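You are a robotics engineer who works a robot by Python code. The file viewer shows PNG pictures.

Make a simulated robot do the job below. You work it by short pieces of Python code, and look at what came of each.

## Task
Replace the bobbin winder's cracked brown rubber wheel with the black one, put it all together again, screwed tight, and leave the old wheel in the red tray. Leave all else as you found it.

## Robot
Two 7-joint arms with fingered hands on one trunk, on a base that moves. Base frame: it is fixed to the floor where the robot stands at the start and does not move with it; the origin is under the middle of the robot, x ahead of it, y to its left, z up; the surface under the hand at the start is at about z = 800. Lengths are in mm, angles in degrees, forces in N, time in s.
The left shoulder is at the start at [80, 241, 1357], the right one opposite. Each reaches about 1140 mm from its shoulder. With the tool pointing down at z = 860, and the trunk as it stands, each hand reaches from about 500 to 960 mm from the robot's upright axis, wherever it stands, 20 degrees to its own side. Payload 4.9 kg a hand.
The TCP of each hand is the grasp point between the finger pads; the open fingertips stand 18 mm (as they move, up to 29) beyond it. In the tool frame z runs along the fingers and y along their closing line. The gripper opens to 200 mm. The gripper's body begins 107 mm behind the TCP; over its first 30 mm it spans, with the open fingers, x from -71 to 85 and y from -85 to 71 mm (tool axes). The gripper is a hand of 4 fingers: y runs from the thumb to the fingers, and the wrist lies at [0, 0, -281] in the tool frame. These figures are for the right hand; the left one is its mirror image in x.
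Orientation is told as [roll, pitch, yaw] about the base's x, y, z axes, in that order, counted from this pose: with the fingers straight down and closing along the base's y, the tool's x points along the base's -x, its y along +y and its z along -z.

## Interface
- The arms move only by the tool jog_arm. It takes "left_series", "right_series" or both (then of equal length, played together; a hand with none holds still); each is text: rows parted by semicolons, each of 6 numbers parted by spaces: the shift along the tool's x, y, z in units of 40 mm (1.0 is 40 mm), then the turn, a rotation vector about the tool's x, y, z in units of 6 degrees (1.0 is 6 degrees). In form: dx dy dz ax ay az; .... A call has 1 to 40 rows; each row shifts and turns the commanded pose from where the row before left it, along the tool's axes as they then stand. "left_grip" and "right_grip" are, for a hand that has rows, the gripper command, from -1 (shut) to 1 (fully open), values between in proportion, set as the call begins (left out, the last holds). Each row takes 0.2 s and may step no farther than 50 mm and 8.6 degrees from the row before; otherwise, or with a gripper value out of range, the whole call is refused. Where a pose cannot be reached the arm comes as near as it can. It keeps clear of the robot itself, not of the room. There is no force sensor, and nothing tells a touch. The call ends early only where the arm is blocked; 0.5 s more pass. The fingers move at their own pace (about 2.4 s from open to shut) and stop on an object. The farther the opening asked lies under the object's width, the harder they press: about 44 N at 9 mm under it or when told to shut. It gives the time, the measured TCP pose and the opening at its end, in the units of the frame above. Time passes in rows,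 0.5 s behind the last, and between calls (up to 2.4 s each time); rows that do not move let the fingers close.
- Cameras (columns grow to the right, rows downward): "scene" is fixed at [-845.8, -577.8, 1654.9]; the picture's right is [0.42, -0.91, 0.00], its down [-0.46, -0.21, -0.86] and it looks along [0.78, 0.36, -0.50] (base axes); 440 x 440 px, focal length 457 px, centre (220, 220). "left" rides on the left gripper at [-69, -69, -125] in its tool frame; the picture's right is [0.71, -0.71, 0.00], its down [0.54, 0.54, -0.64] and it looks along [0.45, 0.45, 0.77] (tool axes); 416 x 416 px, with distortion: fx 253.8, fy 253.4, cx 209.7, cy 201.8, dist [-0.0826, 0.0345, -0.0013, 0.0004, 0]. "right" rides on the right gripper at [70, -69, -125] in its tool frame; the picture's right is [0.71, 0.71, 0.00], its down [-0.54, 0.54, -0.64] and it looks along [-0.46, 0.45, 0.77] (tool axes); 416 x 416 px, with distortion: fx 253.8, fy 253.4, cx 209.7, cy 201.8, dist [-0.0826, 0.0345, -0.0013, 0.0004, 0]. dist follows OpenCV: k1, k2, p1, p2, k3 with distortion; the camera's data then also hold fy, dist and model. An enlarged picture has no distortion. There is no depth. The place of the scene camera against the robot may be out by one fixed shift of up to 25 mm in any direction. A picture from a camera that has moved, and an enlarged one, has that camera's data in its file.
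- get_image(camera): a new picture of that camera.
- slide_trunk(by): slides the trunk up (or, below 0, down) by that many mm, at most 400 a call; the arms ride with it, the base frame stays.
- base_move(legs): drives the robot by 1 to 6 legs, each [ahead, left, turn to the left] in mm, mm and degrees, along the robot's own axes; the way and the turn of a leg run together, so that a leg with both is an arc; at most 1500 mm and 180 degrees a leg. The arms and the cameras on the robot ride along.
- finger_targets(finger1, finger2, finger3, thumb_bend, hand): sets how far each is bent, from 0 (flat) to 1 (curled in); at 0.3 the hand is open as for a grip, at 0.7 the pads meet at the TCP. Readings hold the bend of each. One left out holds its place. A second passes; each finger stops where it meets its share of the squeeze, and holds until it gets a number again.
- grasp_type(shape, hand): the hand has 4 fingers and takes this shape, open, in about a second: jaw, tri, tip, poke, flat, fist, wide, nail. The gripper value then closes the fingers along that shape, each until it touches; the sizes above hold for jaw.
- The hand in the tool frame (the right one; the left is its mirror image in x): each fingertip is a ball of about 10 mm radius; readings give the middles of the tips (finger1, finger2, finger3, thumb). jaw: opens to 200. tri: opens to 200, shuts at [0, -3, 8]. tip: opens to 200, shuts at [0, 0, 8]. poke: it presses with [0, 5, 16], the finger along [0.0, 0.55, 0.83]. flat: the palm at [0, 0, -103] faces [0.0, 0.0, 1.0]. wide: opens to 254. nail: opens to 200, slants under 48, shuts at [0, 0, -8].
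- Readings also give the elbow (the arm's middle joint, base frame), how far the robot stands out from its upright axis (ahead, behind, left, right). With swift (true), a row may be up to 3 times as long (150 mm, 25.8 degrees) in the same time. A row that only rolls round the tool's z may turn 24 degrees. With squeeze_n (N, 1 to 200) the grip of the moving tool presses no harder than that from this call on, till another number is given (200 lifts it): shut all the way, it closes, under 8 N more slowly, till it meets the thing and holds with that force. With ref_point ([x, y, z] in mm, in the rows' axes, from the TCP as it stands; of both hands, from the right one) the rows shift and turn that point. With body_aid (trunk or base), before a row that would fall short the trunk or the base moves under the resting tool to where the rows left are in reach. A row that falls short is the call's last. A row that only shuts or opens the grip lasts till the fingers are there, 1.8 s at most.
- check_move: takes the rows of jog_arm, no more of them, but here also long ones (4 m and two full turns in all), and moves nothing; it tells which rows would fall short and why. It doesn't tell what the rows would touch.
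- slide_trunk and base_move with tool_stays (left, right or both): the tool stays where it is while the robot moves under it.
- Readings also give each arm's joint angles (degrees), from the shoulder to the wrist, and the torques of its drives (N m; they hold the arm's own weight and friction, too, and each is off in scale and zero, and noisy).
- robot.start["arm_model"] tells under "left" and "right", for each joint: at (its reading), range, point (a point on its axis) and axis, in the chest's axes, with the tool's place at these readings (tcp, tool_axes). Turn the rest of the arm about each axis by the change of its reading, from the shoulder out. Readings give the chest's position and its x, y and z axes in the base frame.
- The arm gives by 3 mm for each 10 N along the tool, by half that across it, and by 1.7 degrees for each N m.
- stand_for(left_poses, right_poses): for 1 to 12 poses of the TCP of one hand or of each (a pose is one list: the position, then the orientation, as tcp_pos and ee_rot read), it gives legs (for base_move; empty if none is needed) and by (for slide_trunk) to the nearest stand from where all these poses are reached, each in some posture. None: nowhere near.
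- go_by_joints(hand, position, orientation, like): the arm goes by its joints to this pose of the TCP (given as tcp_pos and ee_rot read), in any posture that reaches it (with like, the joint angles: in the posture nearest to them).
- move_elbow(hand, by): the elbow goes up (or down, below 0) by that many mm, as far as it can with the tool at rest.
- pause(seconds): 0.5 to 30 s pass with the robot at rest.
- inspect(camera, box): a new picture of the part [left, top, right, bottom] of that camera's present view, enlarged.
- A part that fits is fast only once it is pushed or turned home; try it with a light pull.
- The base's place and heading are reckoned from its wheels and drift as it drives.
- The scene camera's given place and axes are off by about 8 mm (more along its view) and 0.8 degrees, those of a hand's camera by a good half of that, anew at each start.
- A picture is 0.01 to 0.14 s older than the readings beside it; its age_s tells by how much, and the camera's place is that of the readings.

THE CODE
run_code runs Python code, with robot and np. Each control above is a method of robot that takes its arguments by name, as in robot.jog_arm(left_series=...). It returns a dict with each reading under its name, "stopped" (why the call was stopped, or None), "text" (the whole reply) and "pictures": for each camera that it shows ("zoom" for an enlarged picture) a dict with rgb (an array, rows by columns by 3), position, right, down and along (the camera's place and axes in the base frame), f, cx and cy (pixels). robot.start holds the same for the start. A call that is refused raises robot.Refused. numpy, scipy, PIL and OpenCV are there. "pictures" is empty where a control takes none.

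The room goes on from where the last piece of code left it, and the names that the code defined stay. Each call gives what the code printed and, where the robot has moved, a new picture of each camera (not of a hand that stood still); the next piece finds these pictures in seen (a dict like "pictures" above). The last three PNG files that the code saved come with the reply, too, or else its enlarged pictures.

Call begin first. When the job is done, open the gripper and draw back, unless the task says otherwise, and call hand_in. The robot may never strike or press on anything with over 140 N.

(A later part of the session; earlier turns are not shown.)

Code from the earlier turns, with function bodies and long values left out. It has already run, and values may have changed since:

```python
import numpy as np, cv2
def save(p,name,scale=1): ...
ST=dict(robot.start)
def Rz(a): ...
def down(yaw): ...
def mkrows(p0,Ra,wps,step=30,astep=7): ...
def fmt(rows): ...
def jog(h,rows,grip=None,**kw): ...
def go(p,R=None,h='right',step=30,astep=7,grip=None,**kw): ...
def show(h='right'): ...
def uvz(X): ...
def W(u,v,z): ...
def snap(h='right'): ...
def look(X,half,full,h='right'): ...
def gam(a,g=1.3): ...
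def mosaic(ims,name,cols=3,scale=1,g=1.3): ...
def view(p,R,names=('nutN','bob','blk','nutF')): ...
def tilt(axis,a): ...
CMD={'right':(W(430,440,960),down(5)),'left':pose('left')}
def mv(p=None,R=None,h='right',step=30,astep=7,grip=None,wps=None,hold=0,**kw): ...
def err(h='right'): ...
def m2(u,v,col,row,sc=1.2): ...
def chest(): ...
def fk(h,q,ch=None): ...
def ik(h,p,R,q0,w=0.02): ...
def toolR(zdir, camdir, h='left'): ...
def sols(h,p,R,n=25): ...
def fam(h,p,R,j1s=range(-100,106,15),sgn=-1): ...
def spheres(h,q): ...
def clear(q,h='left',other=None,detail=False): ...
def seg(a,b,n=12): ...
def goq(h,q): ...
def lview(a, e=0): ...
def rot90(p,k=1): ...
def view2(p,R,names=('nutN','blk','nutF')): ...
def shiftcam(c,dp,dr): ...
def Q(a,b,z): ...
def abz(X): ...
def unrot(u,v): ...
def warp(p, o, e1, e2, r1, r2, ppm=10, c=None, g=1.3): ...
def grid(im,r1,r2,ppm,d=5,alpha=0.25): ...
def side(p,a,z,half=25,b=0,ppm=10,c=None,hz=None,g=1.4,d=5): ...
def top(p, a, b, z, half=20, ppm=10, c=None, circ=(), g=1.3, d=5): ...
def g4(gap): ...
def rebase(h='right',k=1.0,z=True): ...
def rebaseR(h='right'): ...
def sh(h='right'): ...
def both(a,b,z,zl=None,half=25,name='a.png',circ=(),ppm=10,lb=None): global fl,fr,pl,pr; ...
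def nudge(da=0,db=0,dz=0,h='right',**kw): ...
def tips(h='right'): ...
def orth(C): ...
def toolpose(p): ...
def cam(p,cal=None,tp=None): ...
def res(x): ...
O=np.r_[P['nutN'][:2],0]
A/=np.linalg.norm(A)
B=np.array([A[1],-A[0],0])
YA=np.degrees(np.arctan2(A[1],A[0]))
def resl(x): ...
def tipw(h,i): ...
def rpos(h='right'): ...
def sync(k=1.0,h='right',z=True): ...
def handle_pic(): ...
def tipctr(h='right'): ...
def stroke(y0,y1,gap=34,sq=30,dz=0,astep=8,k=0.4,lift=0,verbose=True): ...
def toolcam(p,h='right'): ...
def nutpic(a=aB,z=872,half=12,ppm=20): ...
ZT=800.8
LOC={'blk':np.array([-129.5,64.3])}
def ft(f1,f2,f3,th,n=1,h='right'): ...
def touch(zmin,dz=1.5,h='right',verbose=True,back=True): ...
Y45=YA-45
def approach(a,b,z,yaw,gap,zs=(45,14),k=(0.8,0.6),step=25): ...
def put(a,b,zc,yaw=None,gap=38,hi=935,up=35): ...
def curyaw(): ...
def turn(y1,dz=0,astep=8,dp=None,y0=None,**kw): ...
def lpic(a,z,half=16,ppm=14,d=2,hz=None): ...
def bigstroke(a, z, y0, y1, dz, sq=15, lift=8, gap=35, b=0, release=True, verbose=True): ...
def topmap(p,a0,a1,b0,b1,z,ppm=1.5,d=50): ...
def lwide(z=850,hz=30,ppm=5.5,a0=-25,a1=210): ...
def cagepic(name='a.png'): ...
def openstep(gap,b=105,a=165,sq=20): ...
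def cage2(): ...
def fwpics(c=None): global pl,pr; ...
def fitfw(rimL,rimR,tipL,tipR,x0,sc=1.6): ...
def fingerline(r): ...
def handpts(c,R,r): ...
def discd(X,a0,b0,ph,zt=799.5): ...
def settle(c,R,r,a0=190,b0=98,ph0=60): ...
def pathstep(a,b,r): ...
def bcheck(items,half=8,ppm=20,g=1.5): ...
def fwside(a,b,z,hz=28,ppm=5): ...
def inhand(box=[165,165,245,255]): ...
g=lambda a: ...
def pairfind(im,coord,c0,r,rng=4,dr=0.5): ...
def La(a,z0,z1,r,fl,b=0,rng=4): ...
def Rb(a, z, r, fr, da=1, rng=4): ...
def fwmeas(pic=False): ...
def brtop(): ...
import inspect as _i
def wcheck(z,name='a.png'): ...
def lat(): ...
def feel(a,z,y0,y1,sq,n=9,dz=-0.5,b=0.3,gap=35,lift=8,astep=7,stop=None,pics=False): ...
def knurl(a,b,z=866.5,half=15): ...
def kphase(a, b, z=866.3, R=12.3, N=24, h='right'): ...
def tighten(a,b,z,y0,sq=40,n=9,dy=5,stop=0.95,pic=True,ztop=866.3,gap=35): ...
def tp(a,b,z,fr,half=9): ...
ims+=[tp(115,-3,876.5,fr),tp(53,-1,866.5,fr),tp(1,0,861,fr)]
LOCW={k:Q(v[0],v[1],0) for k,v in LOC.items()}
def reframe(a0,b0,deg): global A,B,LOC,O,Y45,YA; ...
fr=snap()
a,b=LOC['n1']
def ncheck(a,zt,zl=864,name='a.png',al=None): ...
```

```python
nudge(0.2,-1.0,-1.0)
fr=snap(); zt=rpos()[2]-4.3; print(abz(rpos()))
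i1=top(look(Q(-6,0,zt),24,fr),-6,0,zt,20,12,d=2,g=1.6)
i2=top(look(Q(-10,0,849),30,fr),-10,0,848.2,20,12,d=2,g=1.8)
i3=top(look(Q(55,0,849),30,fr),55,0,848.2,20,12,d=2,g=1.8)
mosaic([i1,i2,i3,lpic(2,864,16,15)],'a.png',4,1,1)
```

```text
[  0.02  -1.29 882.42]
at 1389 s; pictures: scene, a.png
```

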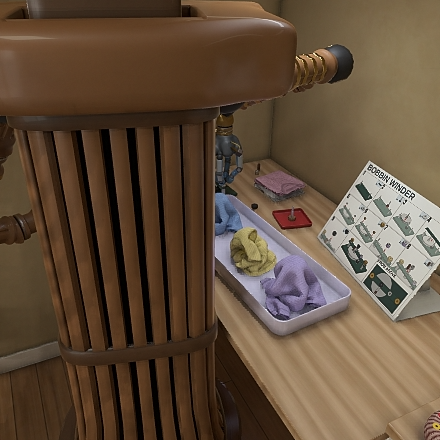

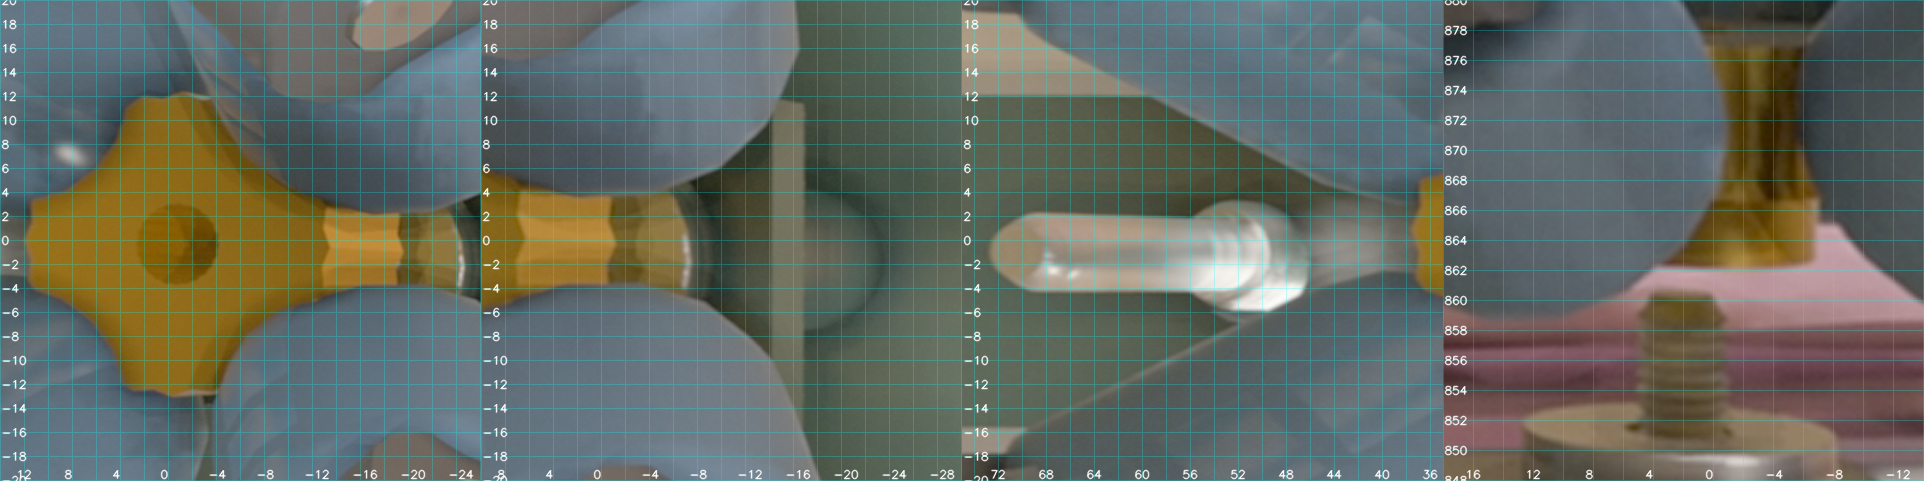

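```python
nudge(0.3,-1.0,-0.5)
z=touch(873.3,dz=1.3)
fr=snap(); zt=rpos()[2]-4.3; print(abz(rpos()),abz(CMD['right'][0]))
i1=top(look(Q(-6,0,zt),24,fr),-6,0,zt,20,12,d=2,g=1.6)
i3=top(look(Q(55,0,849),30,fr),55,0,848.2,20,12,d=2,g=1.8)
mosaic([i1,i3,lpic(2,860,16,15)],'a.png',3,1,1)
```

```text
no contact [(np.float64(878.3), np.float64(878.8)), (np.float64(877.0), np.float64(877.0)), (np.float64(875.7), np.float64(876.3)), (np.float64(874.4), np.float64(875.2)), (np.float64(873.3), np.float64(875.0))]
[  0.93  -0.77 875.03] [  0.5  -2.  873.3]
at 1393 s; pictures: scene, right, a.png
```

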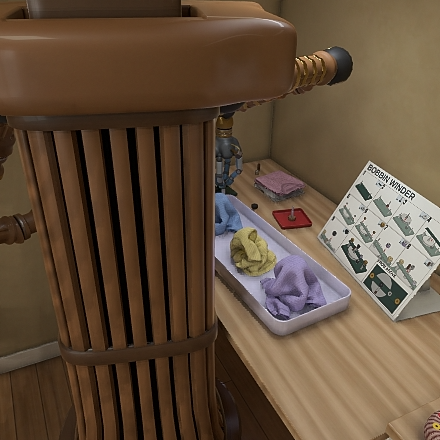

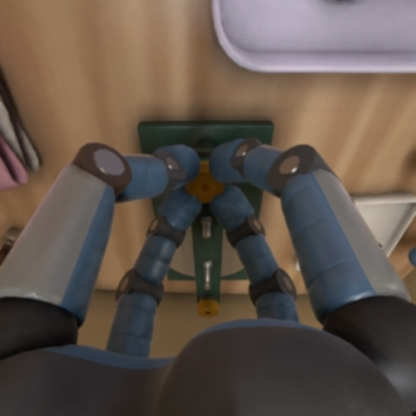

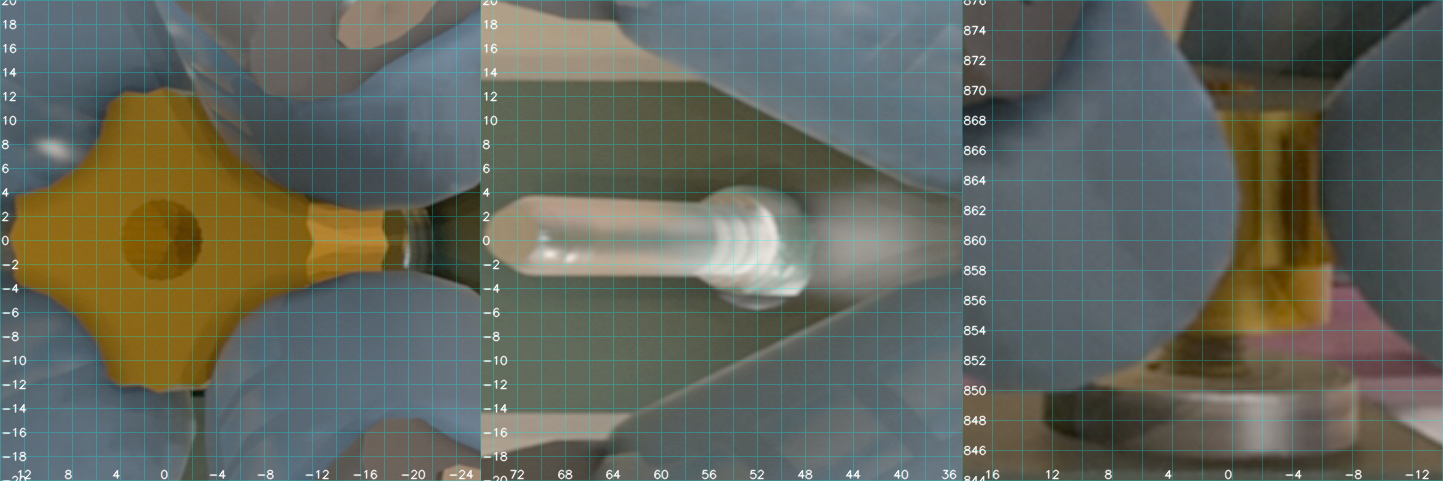

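```python
nudge(0,0.5,dz=0.8)
turn(YA-135,dz=-0.3); print(abz(rpos()),ST['right_ee_rot'],ST['right_joint torques'][-1])
mv(grip=g4(35))
ims=[lpic(2,860,16,10)]
for i in range(4):
    bigstroke(0.3,873.3-0.5*i,YA+45,YA-135,-0.6,sq=15,b=0.0)
    ims.append(lpic(2,860,16,10))
mosaic(ims,'a.png',5,1,1)
```

```text
[  1.02   0.37 875.05] [0.1, 0.1, -81.0] 0.14
at [  1.35   0.42 873.33] ctr [-1.31 -1.31] end [ -0.44  -1.07 872.15] -81.3 gap 16.6 tq7 0.19 lat [-0.5, 0.1, 1.3]
at [ -0.14   0.4  873.54] ctr [ 1.27 -0.92] end [  0.8   -1.6  872.35] -81.3 gap 17.1 tq7 0.18 lat [0.5, -0.4, 0.3]
at [  0.29  -1.36 872.52] ctr [ 0.78 -0.71] end [  0.08  -0.78 872.2 ] -81.3 gap 18.6 tq7 0.26 lat [-0.2, -0.2, 0.4]
at [  0.79  -0.13 871.23] ctr [-1.77 -0.35] end [  0.18  -1.58 871.47] -81.0 gap 17.8 tq7 0.24 lat [-0.5, 0.6, 1.5]
at 1443 s; pictures: scene, right, a.png
```

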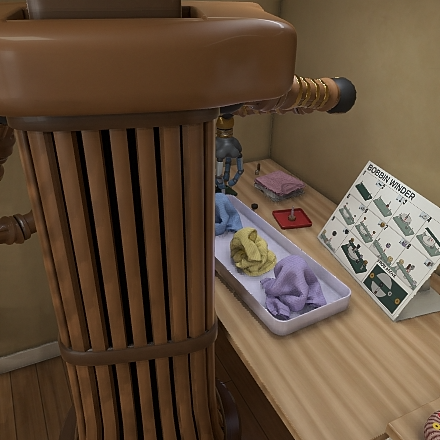

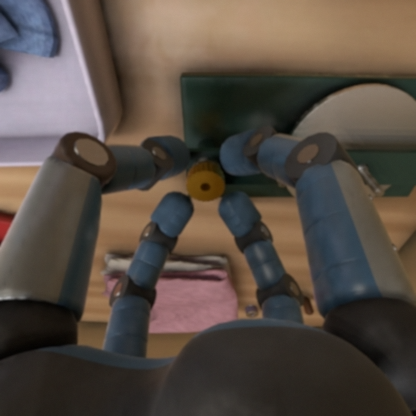

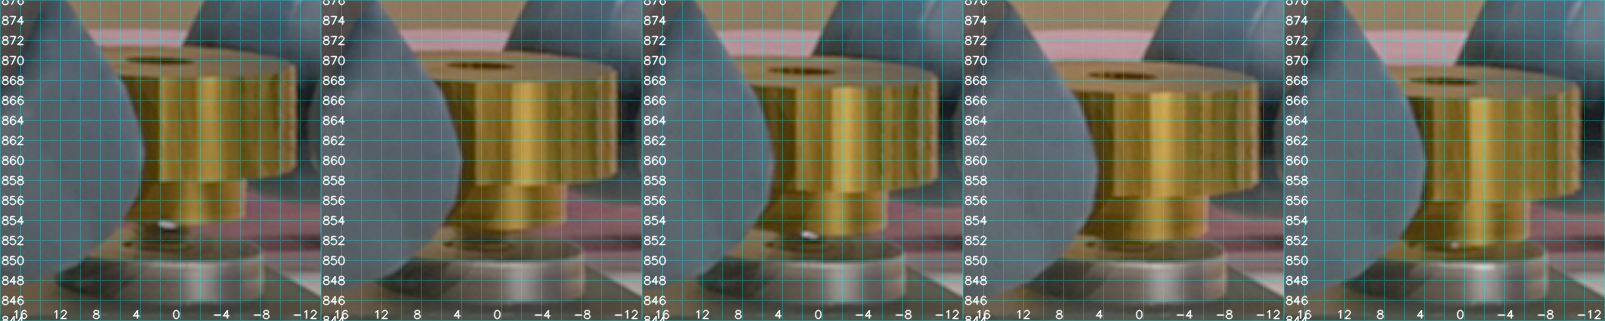

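```python
ims=[]
for i in range(3):
    bigstroke(0.3,871.0-0.5*i,YA+45,YA-135,-0.6,sq=15,b=-0.6)
    ims.append(lpic(2,860,16,10))
def feel(a,z,y0,y1,sq,n=9,dz=-0.5,b=0.3,gap=35,lift=8,astep=7,stop=0.5):
    p=CMD['right'][0].copy()
    mv(p+[0,0,lift]); turn(y0,astep=22); sync(0.5)
    mv(Q(a,b,z)); mv(grip=-1,squeeze_n=sq); c=tipctr(); print('at',abz(rpos()),'ctr',abz(O+c)[:2],'gap',ST['right_finger_gap'],'tq',ST['right_joint torques'][-1])
    for i in range(n):
        y=y0+(y1-y0)*(i+1)/n
        turn(y,dz=dz/n,dp=0.5*np.r_[c[:2],0]/n,astep=astep)
        print(round(y,1),ST['right_ee_rot'][2],'tq7',ST['right_joint torques'][-1],'lat',lat(),'gap',ST['right_finger_gap'])
        if (stop and ST['right_joint torques'][-1]>stop) or lat().mean()>3: break
    mv(grip=g4(gap))
feel(0.3,869.3,YA+45,YA-135,18,n=15,b=-0.6)
ims.append(lpic(2,860,16,10))
mosaic(ims,'a.png',5,1,1)
```

```text
at [  0.71  -1.87 871.45] ctr [0.11 0.25] end [  0.97   0.52 871.41] -81.3 gap 20.1 tq7 0.07 lat [0.0, -0.2, 0.5]
at [  0.78  -1.18 871.38] ctr [-0.85  0.42] end [ -0.25  -0.77 871.35] -81.3 gap 18.4 tq7 0.18 lat [-0.9, -0.4, -0.0]
at [  0.34  -0.66 870.43] ctr [0.67 0.46] end [  0.3   -0.21 869.72] -80.7 gap 18.4 tq7 0.28 lat [-1.9, -0.1, -0.3]
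at [  0.68  -0.77 868.93] ctr [-0.49 -0.5 ] gap 18.9 tq 0.2
87.2 86.9 tq7 0.31 lat [-0.6  0.4  0.5 -0.4] gap 18.5
75.2 74.9 tq7 0.22 lat [-0.2  0.4  0.5 -0.4] gap 18.5
63.2 63.2 tq7 0.2 lat [-0.5  0.4  0.5 -0.4] gap 18.4
51.2 50.9 tq7 0.2 lat [-0.5 -0.1 -1.3 -0.4] gap 18.5
39.2 39.3 tq7 0.21 lat [ 0.8 -0.1 -1.3  0.2] gap 18.9
27.2 26.9 tq7 0.31 lat [ 0.8 -0.1 -1.3  0.2] gap 18.9
15.2 15.1 tq7 0.34 lat [ 0.8 -0.9 -1.3  0.2] gap 18.9
3.2 3.2 tq7 0.32 lat [-0.8 -0.9 -1.3  0.2] gap 18.9
-8.8 -8.5 tq7 0.31 lat [ 0.6 -0.4 -1.3  0.6] gap 18.9
-20.8 -20.4 tq7 0.4 lat [ 0.6 -0.4 -1.3  0.6] gap 18.9
-32.8 -32.6 tq7 0.37 lat [ 0.6 -0.4 -1.3  0.6] gap 18.9
-44.8 -44.5 tq7 0.41 lat [ 0.6 -0.4 -1.3  0.6] gap 18.6
-56.8 -56.5 tq7 0.47 lat [ 0.6 -0.4 -1.3  0.6] gap 18.6
-68.8 -68.4 tq7 0.53 lat [ 0.6 -0.4 -1.3  0.6] gap 19.2
at 1495 s; pictures: scene, right, a.png
```

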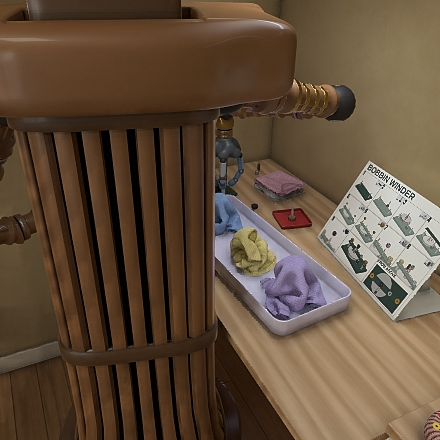

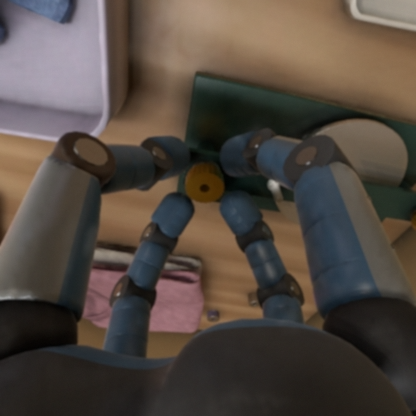

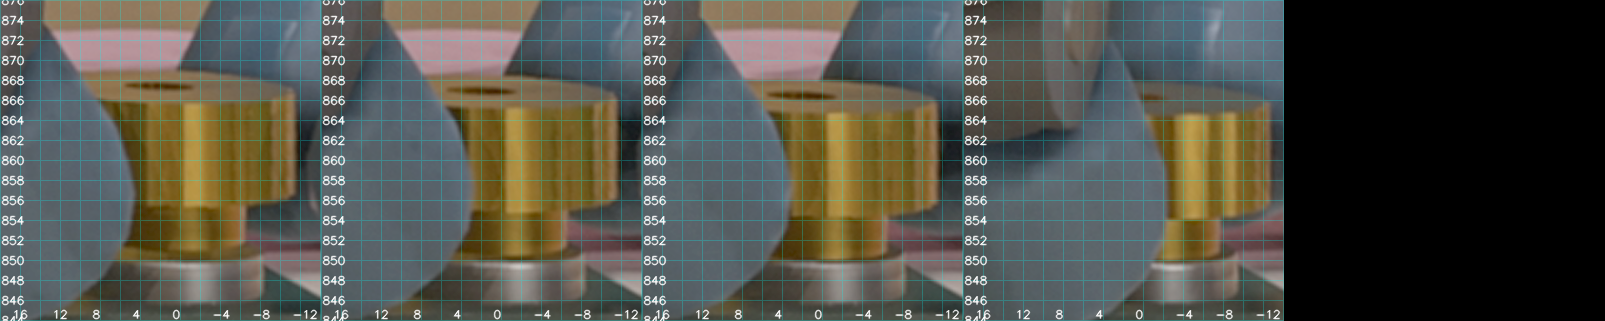

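```python
ks=tighten(0.2,-0.8,868.8,Y45+15,sq=24,n=8,dy=5,stop=0.68)
nudge(dz=20,step=10); turn(Y45); ks.append(kphase(0.2,-0.8))
mosaic(ks,'a.png',5,1,1)
```

```text
[  0.38   0.01 868.13] [ 0.42 -0.22] 18.6 0.24
19.2 19.4 tq7 0.27 lat [-0.4 -0.6 -1.3  1. ] gap 18.6
14.2 14.4 tq7 0.44 lat [-1.5 -2.  -2.2  1. ] gap 18.5
9.2 10.0 tq7 0.6 lat [-2.4 -2.  -2.2  1. ] gap 18.5
4.2 4.7 tq7 0.57 lat [-0.9 -2.  -2.2  1. ] gap 18.5
-0.8 -0.3 tq7 0.55 lat [-1.7 -0.7 -0.7  1. ] gap 18.5
-5.8 -5.1 tq7 0.61 lat [-0.8 -0.7 -0.7  1. ] gap 18.6
-10.8 -10.3 tq7 0.65 lat [-0.4 -0.  -0.4  1. ] gap 18.6
-15.8 -14.9 tq7 0.58 lat [-0.4 -0.  -0.4  1. ] gap 18.6
at 1511 s; pictures: scene, right, a.png
```

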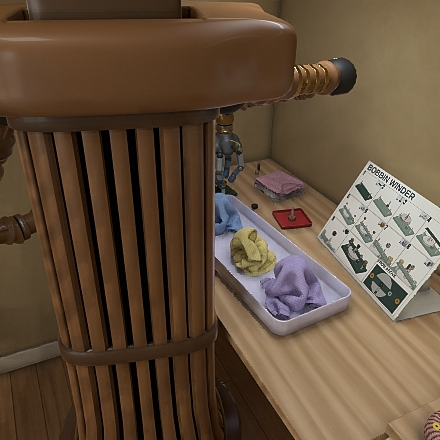

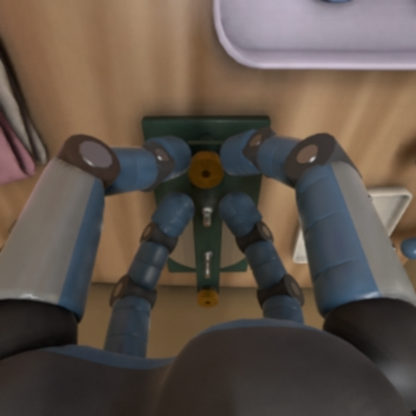

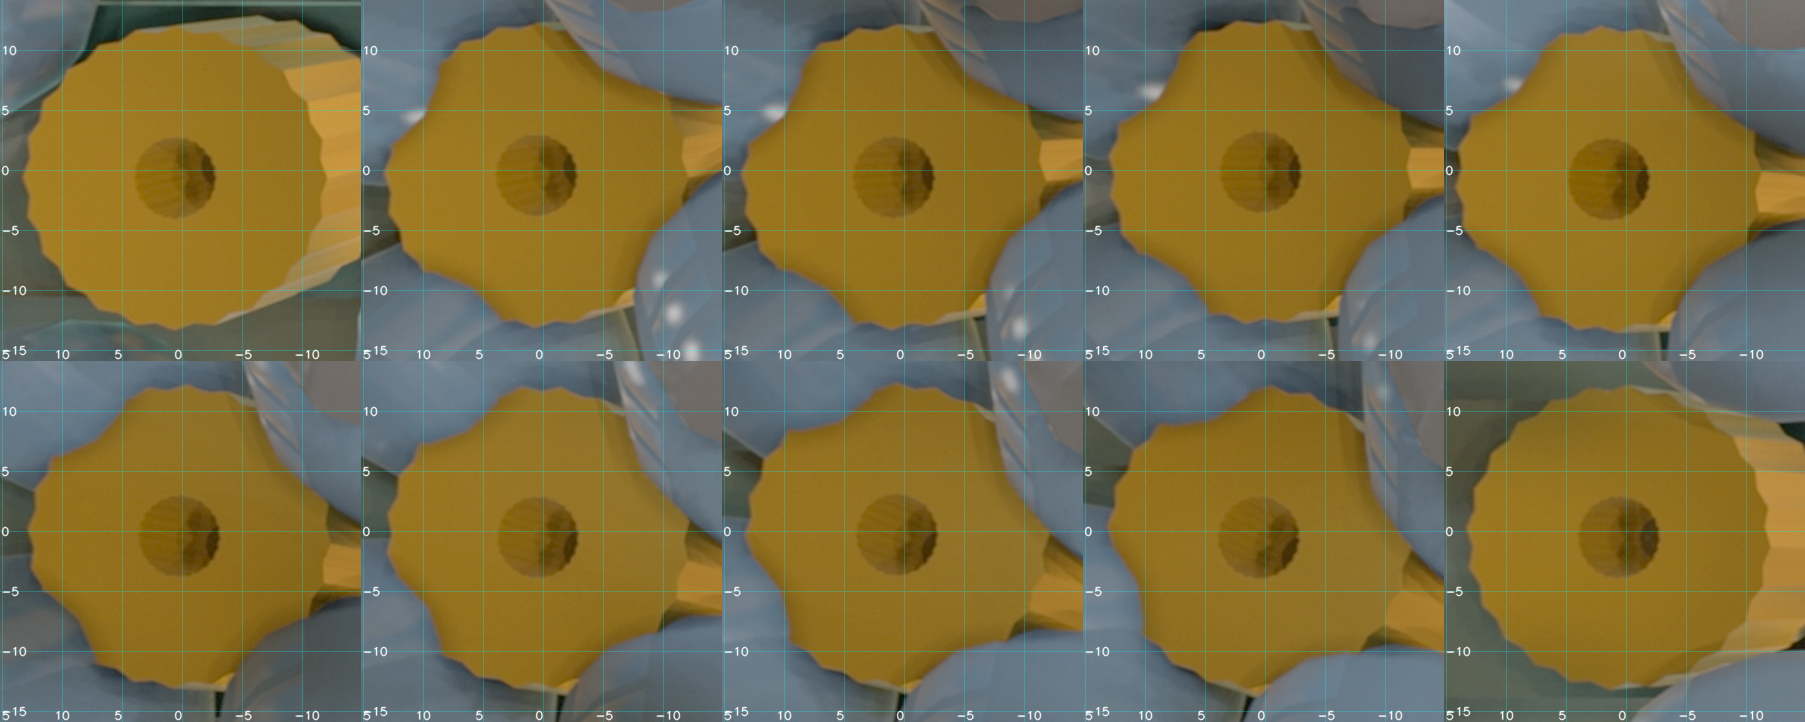

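```python
ks=tighten(0.3,-0.5,868.8,Y45+15,sq=24,n=8,dy=5,stop=0.72)
nudge(dz=20,step=10); turn(Y45); ks.append(kphase(0.2,-0.8))
mosaic(ks,'a.png',5,1,1)
```

```text
[  0.73   0.78 869.13] [-0.29 -1.9 ] 20.9 0.21
19.2 19.4 tq7 0.28 lat [-1.5  0.1 -0.9 -0.3] gap 21.3
14.2 14.1 tq7 0.28 lat [-2.2 -1.7 -0.9 -0.3] gap 21.0
9.2 9.1 tq7 0.3 lat [-3.1 -0.3  0.3 -0.2] gap 20.4
4.2 4.1 tq7 0.31 lat [-3.2 -1.2  0.4 -0.2] gap 20.4
-0.8 -0.8 tq7 0.47 lat [-2.5 -1.5 -1.5 -0.2] gap 20.5
-5.8 -5.3 tq7 0.59 lat [ 5.  -1.9 -1.5  0.2] gap 20.5
-10.8 -10.2 tq7 0.57 lat [ 3.7 -1.9 -2.6  0.2] gap 19.9
-15.8 -15.2 tq7 0.55 lat [ 1.9 -1.9 -2.6  0.2] gap 20.0
at 1525 s; pictures: scene, a.png
```

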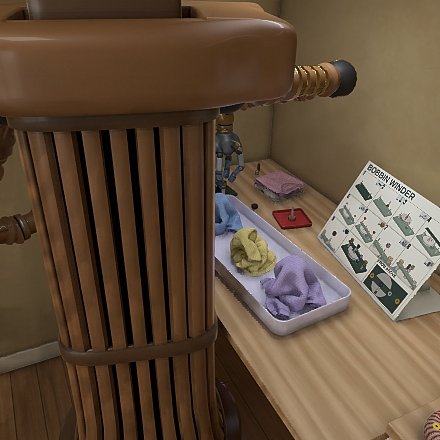

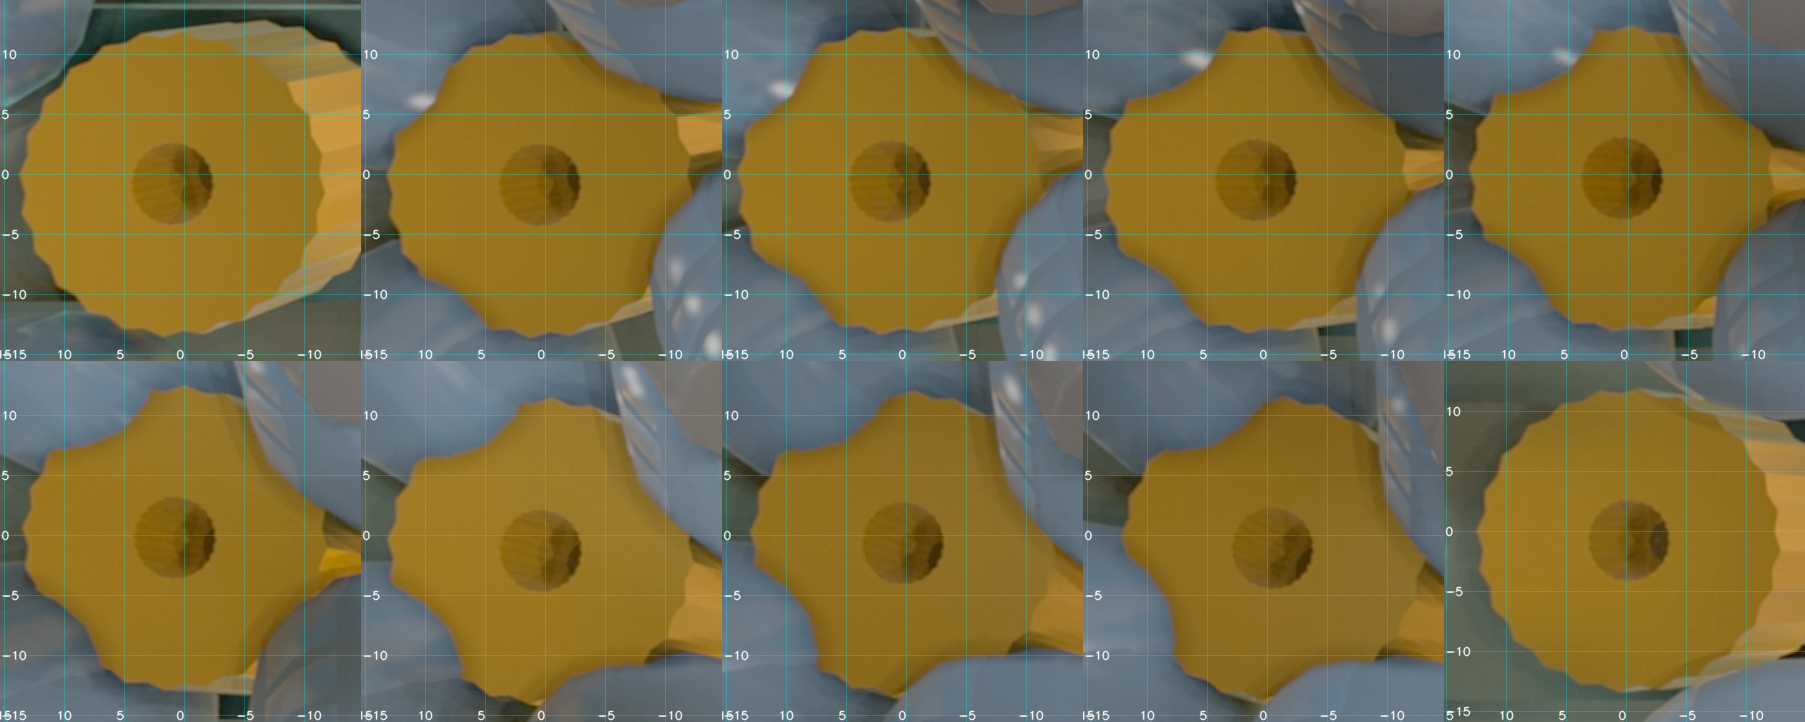

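```python
ks=tighten(0.3,-1.0,868.8,Y45+15,sq=31,n=6,dy=4,stop=0.69)
nudge(dz=20,step=10); turn(Y45); ks.append(kphase(0.2,-0.8))
mosaic(ks,'a.png',4,1,1)
mv(Q(0,0,950),step=20); a,b=LOC['bob']; print(a,b)
print(robot.check_move(right_series=';'.join(' '.join('%.3f'%v for v in r) for r in mkrows(CMD['right'][0],CMD['right'][1],[(Q(a,b-20,950),down(Y45-22)),(Q(a,b,819),None)],40,8)))['text'])
save(lwide(845,38,a0=-40,a1=225,ppm=5),'b.png')
```

```text
[  0.62  -0.79 868.51] [0.02 0.07] 19.9 0.2
20.2 20.3 tq7 0.34 lat [-1.5 -1.4 -3.5  0. ] gap 20.1
16.2 16.3 tq7 0.43 lat [-2.3 -1.4 -1.9  0. ] gap 20.1
12.2 12.5 tq7 0.4 lat [-0.5 -1.  -1.9  0. ] gap 20.1
8.2 8.5 tq7 0.46 lat [ 6.1  1.7 15.9  0.1] gap 20.2
71.3 301.59
every row is in reach
right fingertips at the last pose, as now bent (base frame): [[859.0, -57.0, 812.0], [893.0, -37.0, 812.0], [913.0, -70.0, 812.0], [880.0, -90.0, 812.0]]
at 1536 s; pictures: scene, right, a.png, b.png
```

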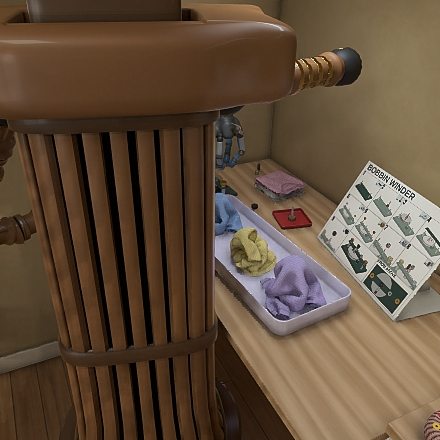

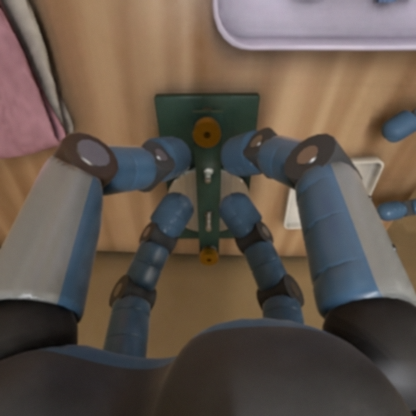

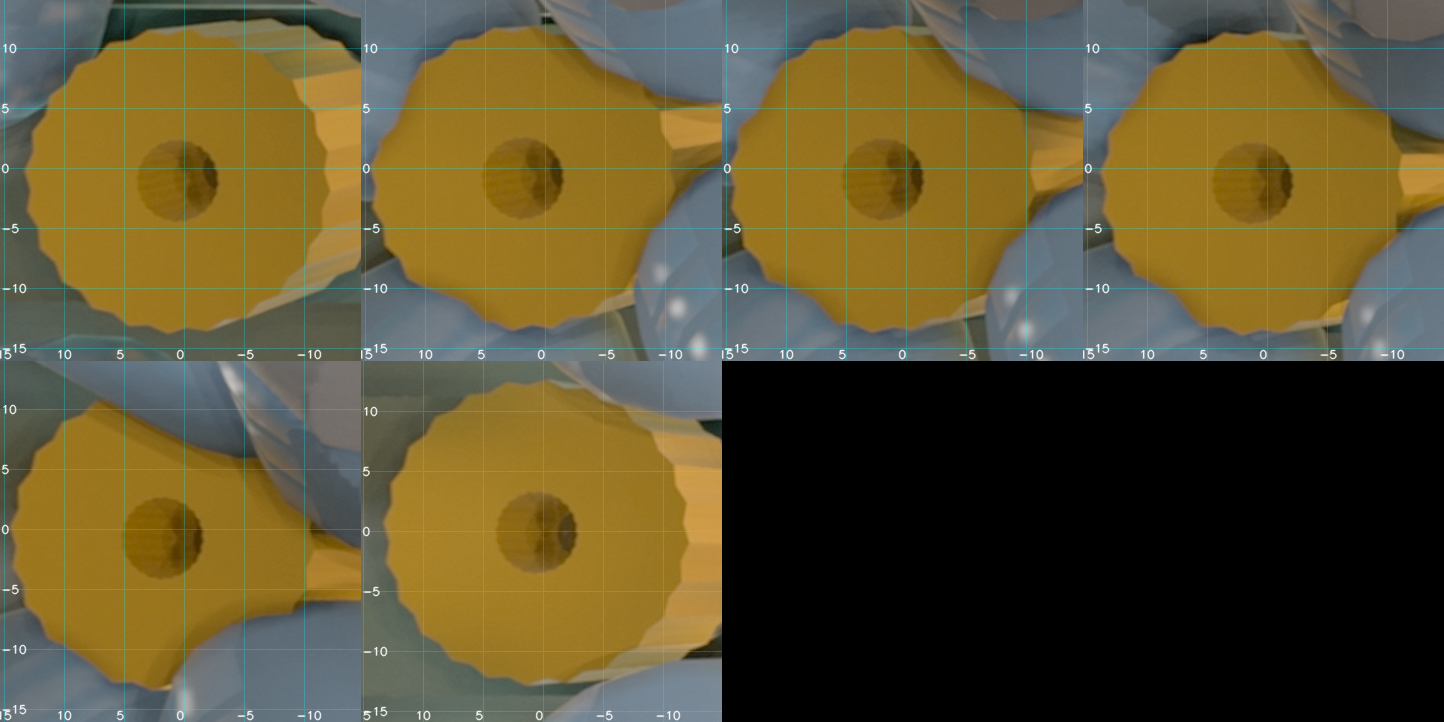

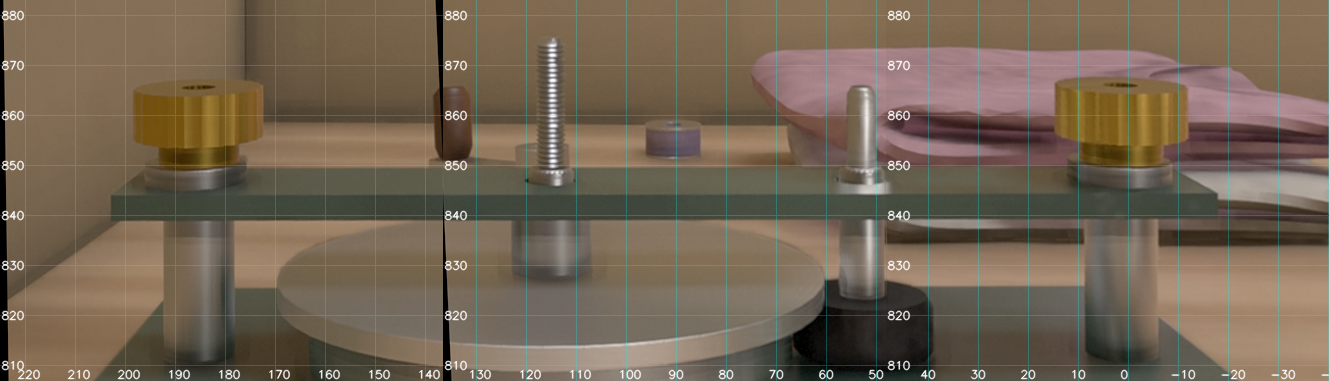

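```python
a,b=LOC['bob']
mv(Q(a,b-40,960),down(Y45),step=25,grip=g4(60)); print(sync(0.8))
fr=snap()
i1=top(look(Q(a,b,812),80,fr),a,b-20,811.8,80,5,d=10,circ=[(a,b,10.25)])
turn(Y45-22); mv(Q(a,b,925),step=15); fr=snap()
i2=top(look(Q(a,b,812),80,fr),a,b-20,811.8,80,5,d=10,circ=[(a,b,10.25)])
mosaic([i1,i2],'a.png',2,1,1); save(fr,'c.png',2)
```

```text
[-1.6   1.98 -2.78]
at 1540 s; pictures: scene, right, a.png, c.png
```

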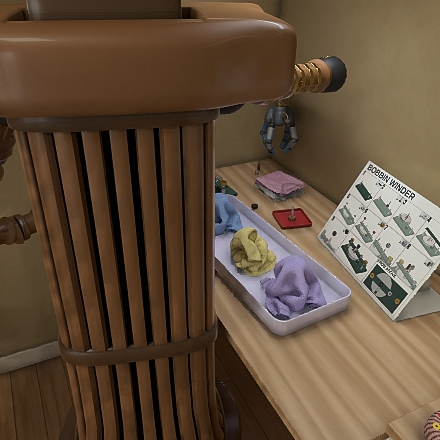

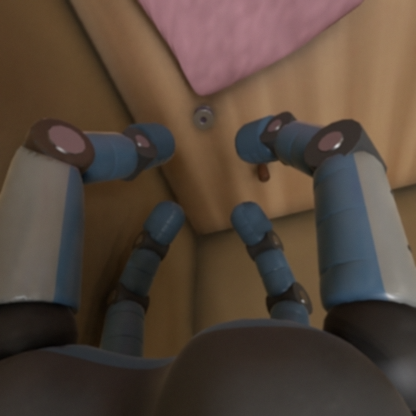

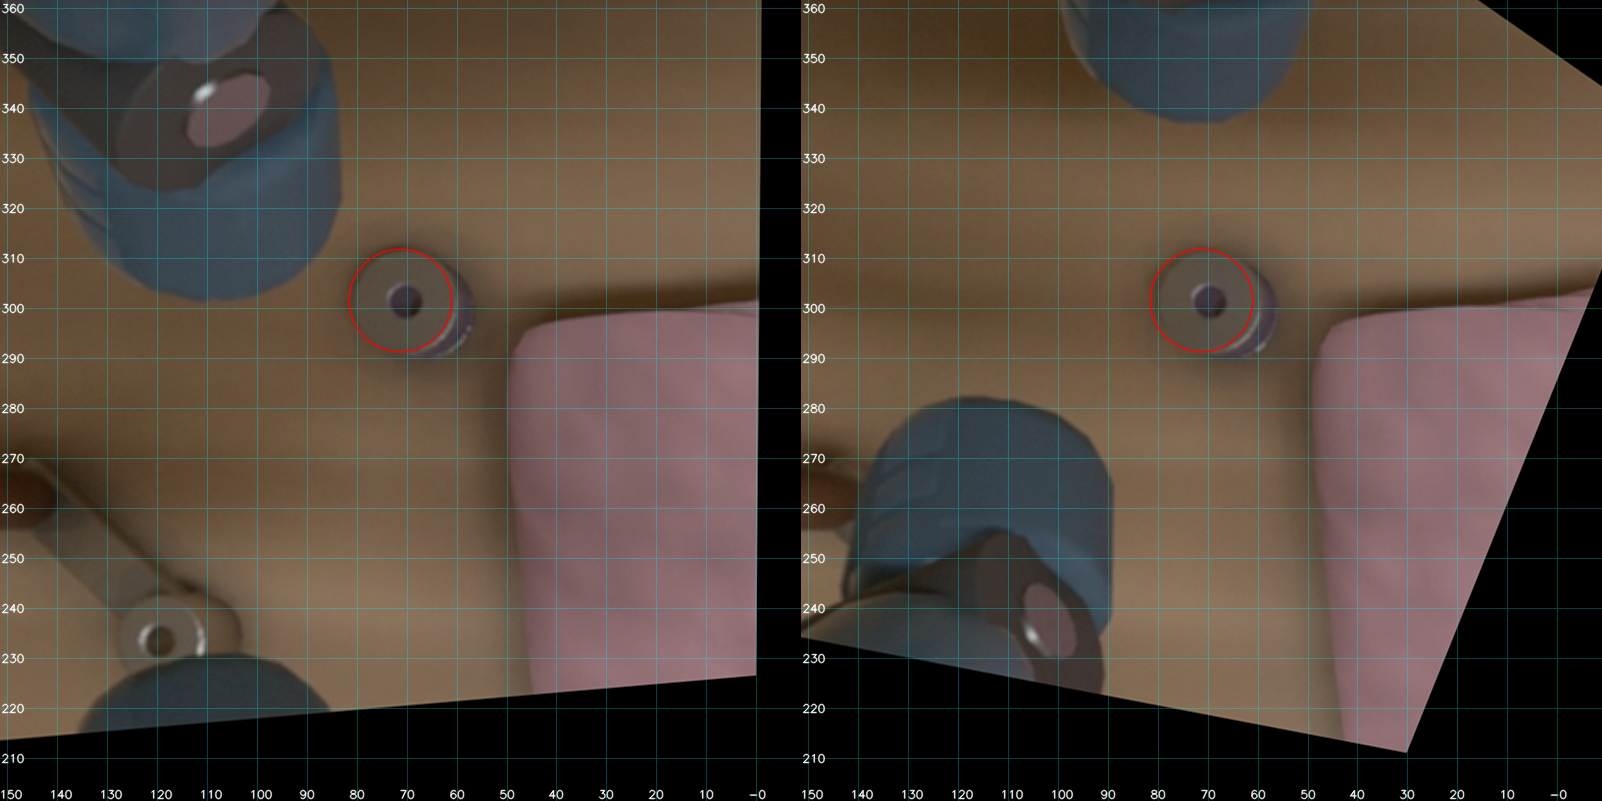

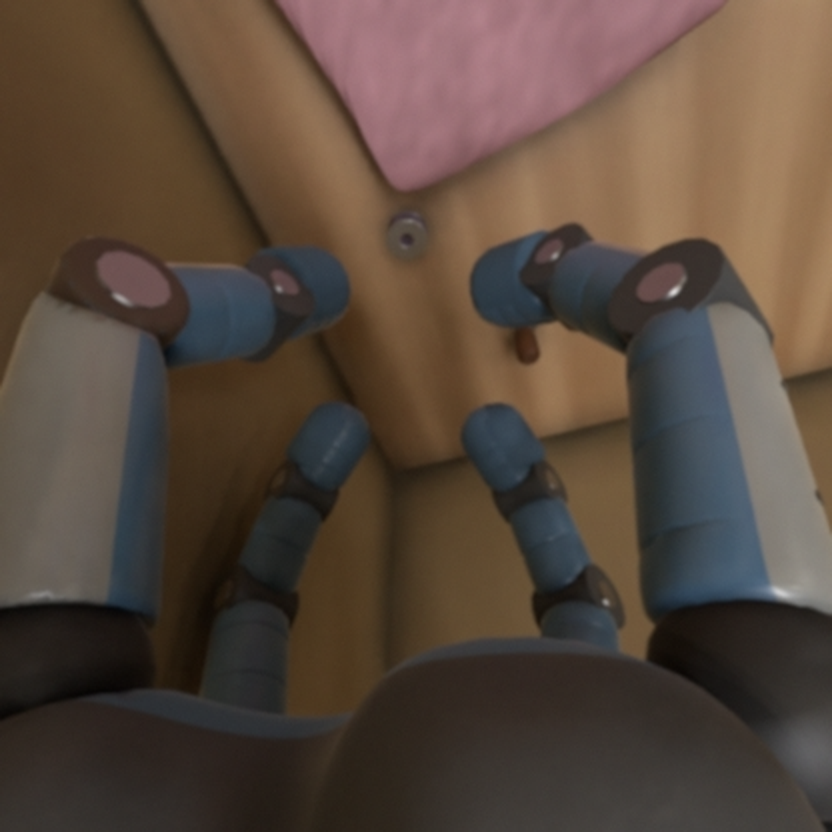

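```python
mv(Q(70.3,295,925),down(Y45-28),grip=g4(30)); mv(grip=g4(30)); print(abz(rpos()))
fr=snap(); i1=top(fr,110,330,ZT,90,4,d=10,g=1.8)
fl=snap('left'); i2=side(look(Q(70,295,970),120,fl,'left'),70,970,90,b=295,ppm=4,d=10,g=1.8)
mosaic([i1,i2],'a.png',2,1,1)
```

```text
[ 71.74 294.3  928.72]
at 1542 s; pictures: scene, right, a.png
```

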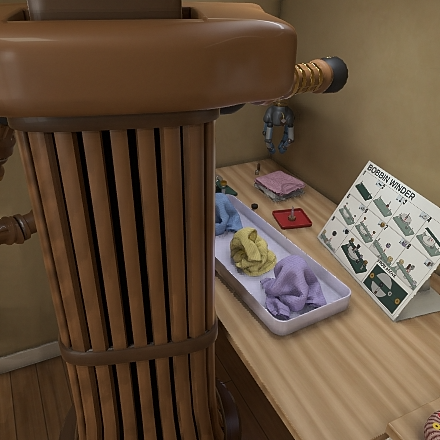

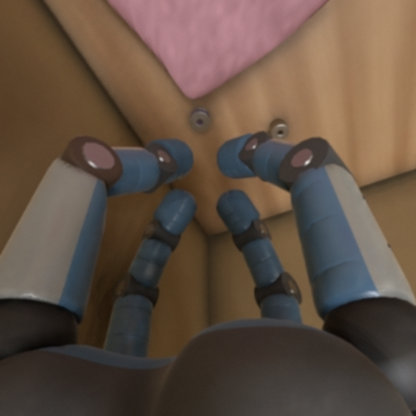

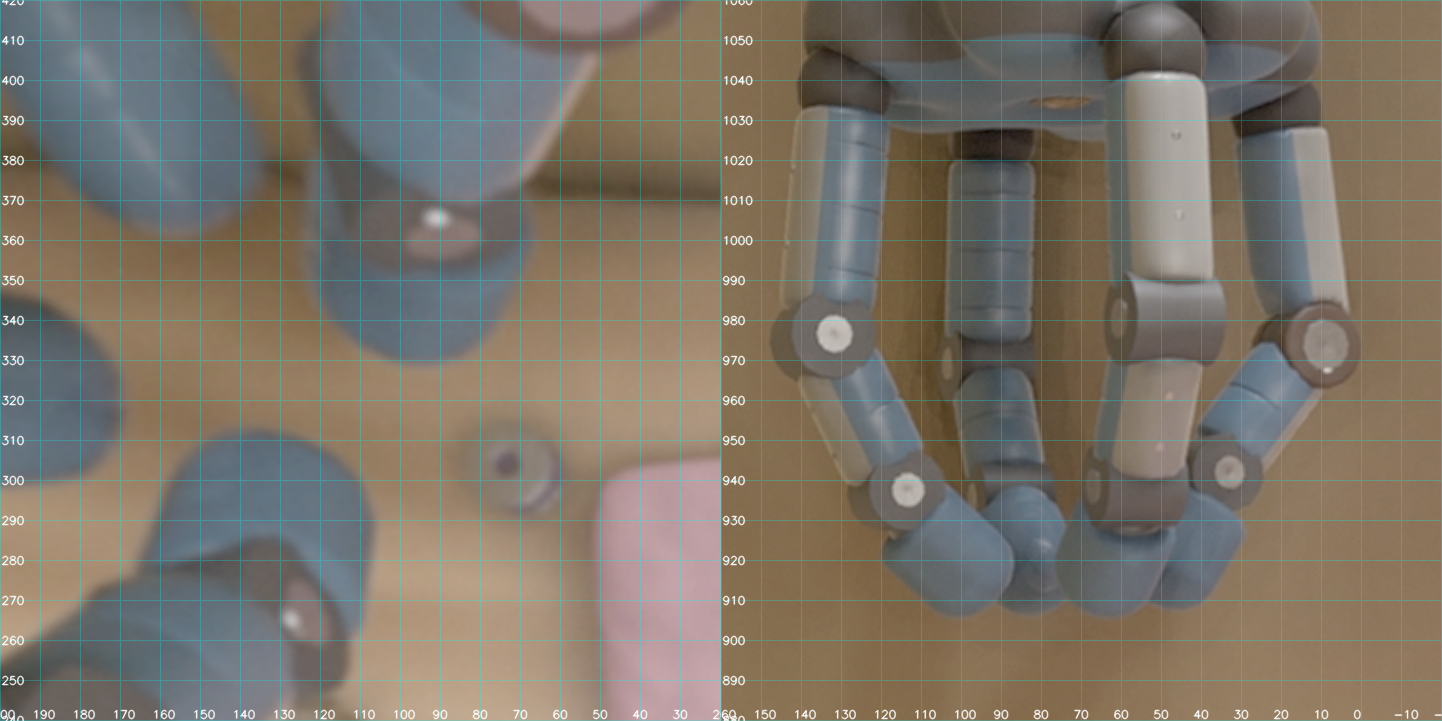

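```python
print(sync(0.8)); mv(Q(72,297.5,890),down(Y45-24),grip=g4(32),step=15); print(sync(0.7)); mv(Q(72,297.5,860),step=12); print(sync(0.6)); mv(Q(72,298,838),step=10); print(sync(0.5))
fr=snap(); i1=top(look(Q(65,298,812),50,fr),65,298,811.8,45,8,d=5,g=1.8,circ=[(70.3,301.4,10.25)]+[(*abz(tipw('right',i))[:2],10) for i in range(4)])
fl=snap('left'); i2=side(look(Q(60,295,845),60,fl,'left'),60,845,45,b=285,ppm=8,d=10,g=1.8)
mosaic([i1,i2],'a.png',2,1,1)
```

```text
[ 1.44 -0.7   3.72]
[-0.75  0.07  1.02]
[ 1.83 -0.83  0.29]
[ 0.61  0.53 -1.45]
at 1545 s; pictures: scene, right, a.png
```

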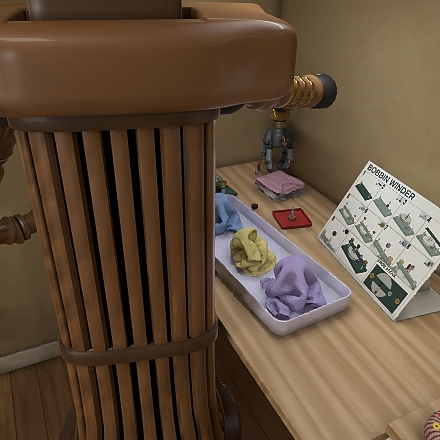

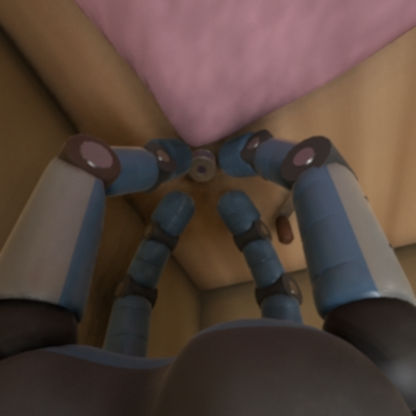

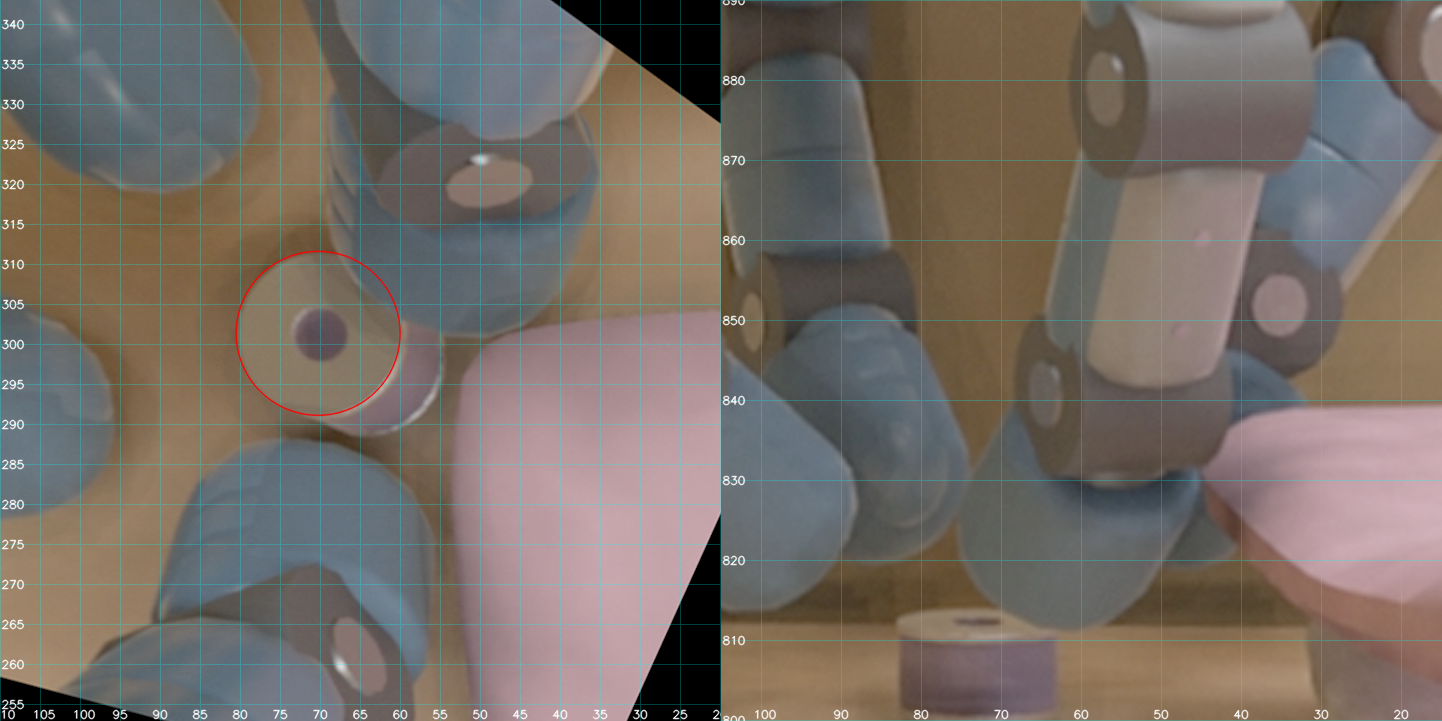

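```python
mv(Q(71.5,298.5,830),down(Y45-29),step=6); print(sync(0.4)); mv(Q(71.5,298.8,819.3),step=6); print(abz(rpos()))
fl=snap('left'); i0=side(look(Q(60,295,835),50,fl,'left'),60,830,35,b=295,ppm=8,d=10,g=1.8)
mv(grip=-1,squeeze_n=10); print(ST['right_fingertips'],ST['right_finger_gap'],abz(rpos()))
nudge(dz=16,step=8); nudge(0,-3,24,step=10); print(ST['right_finger_gap'],abz(rpos()))
fr=snap(); i1=top(look(Q(71,297,850),30,fr),71,297,rpos()[2]-7.5,20,14,d=5,g=1.8)
fl=snap('left'); i2=side(look(Q(60,295,845),50,fl,'left'),60,845,35,b=295,ppm=8,d=10,g=1.8)
mosaic([i0,i1,i2],'a.png',3,1,1)
```

```text
[ 0.88 -0.28 -0.27]
[ 71.73 298.98 819.26]
[[16.6, -0.8, 8.0], [-0.5, 16.5, 7.6], [-18.2, -0.1, 8.4], [0.3, -18.4, 7.9]] 16.5 [ 73.12 298.96 819.86]
15.6 [ 70.88 294.15 858.43]
at 1550 s; pictures: scene, right, a.png
```

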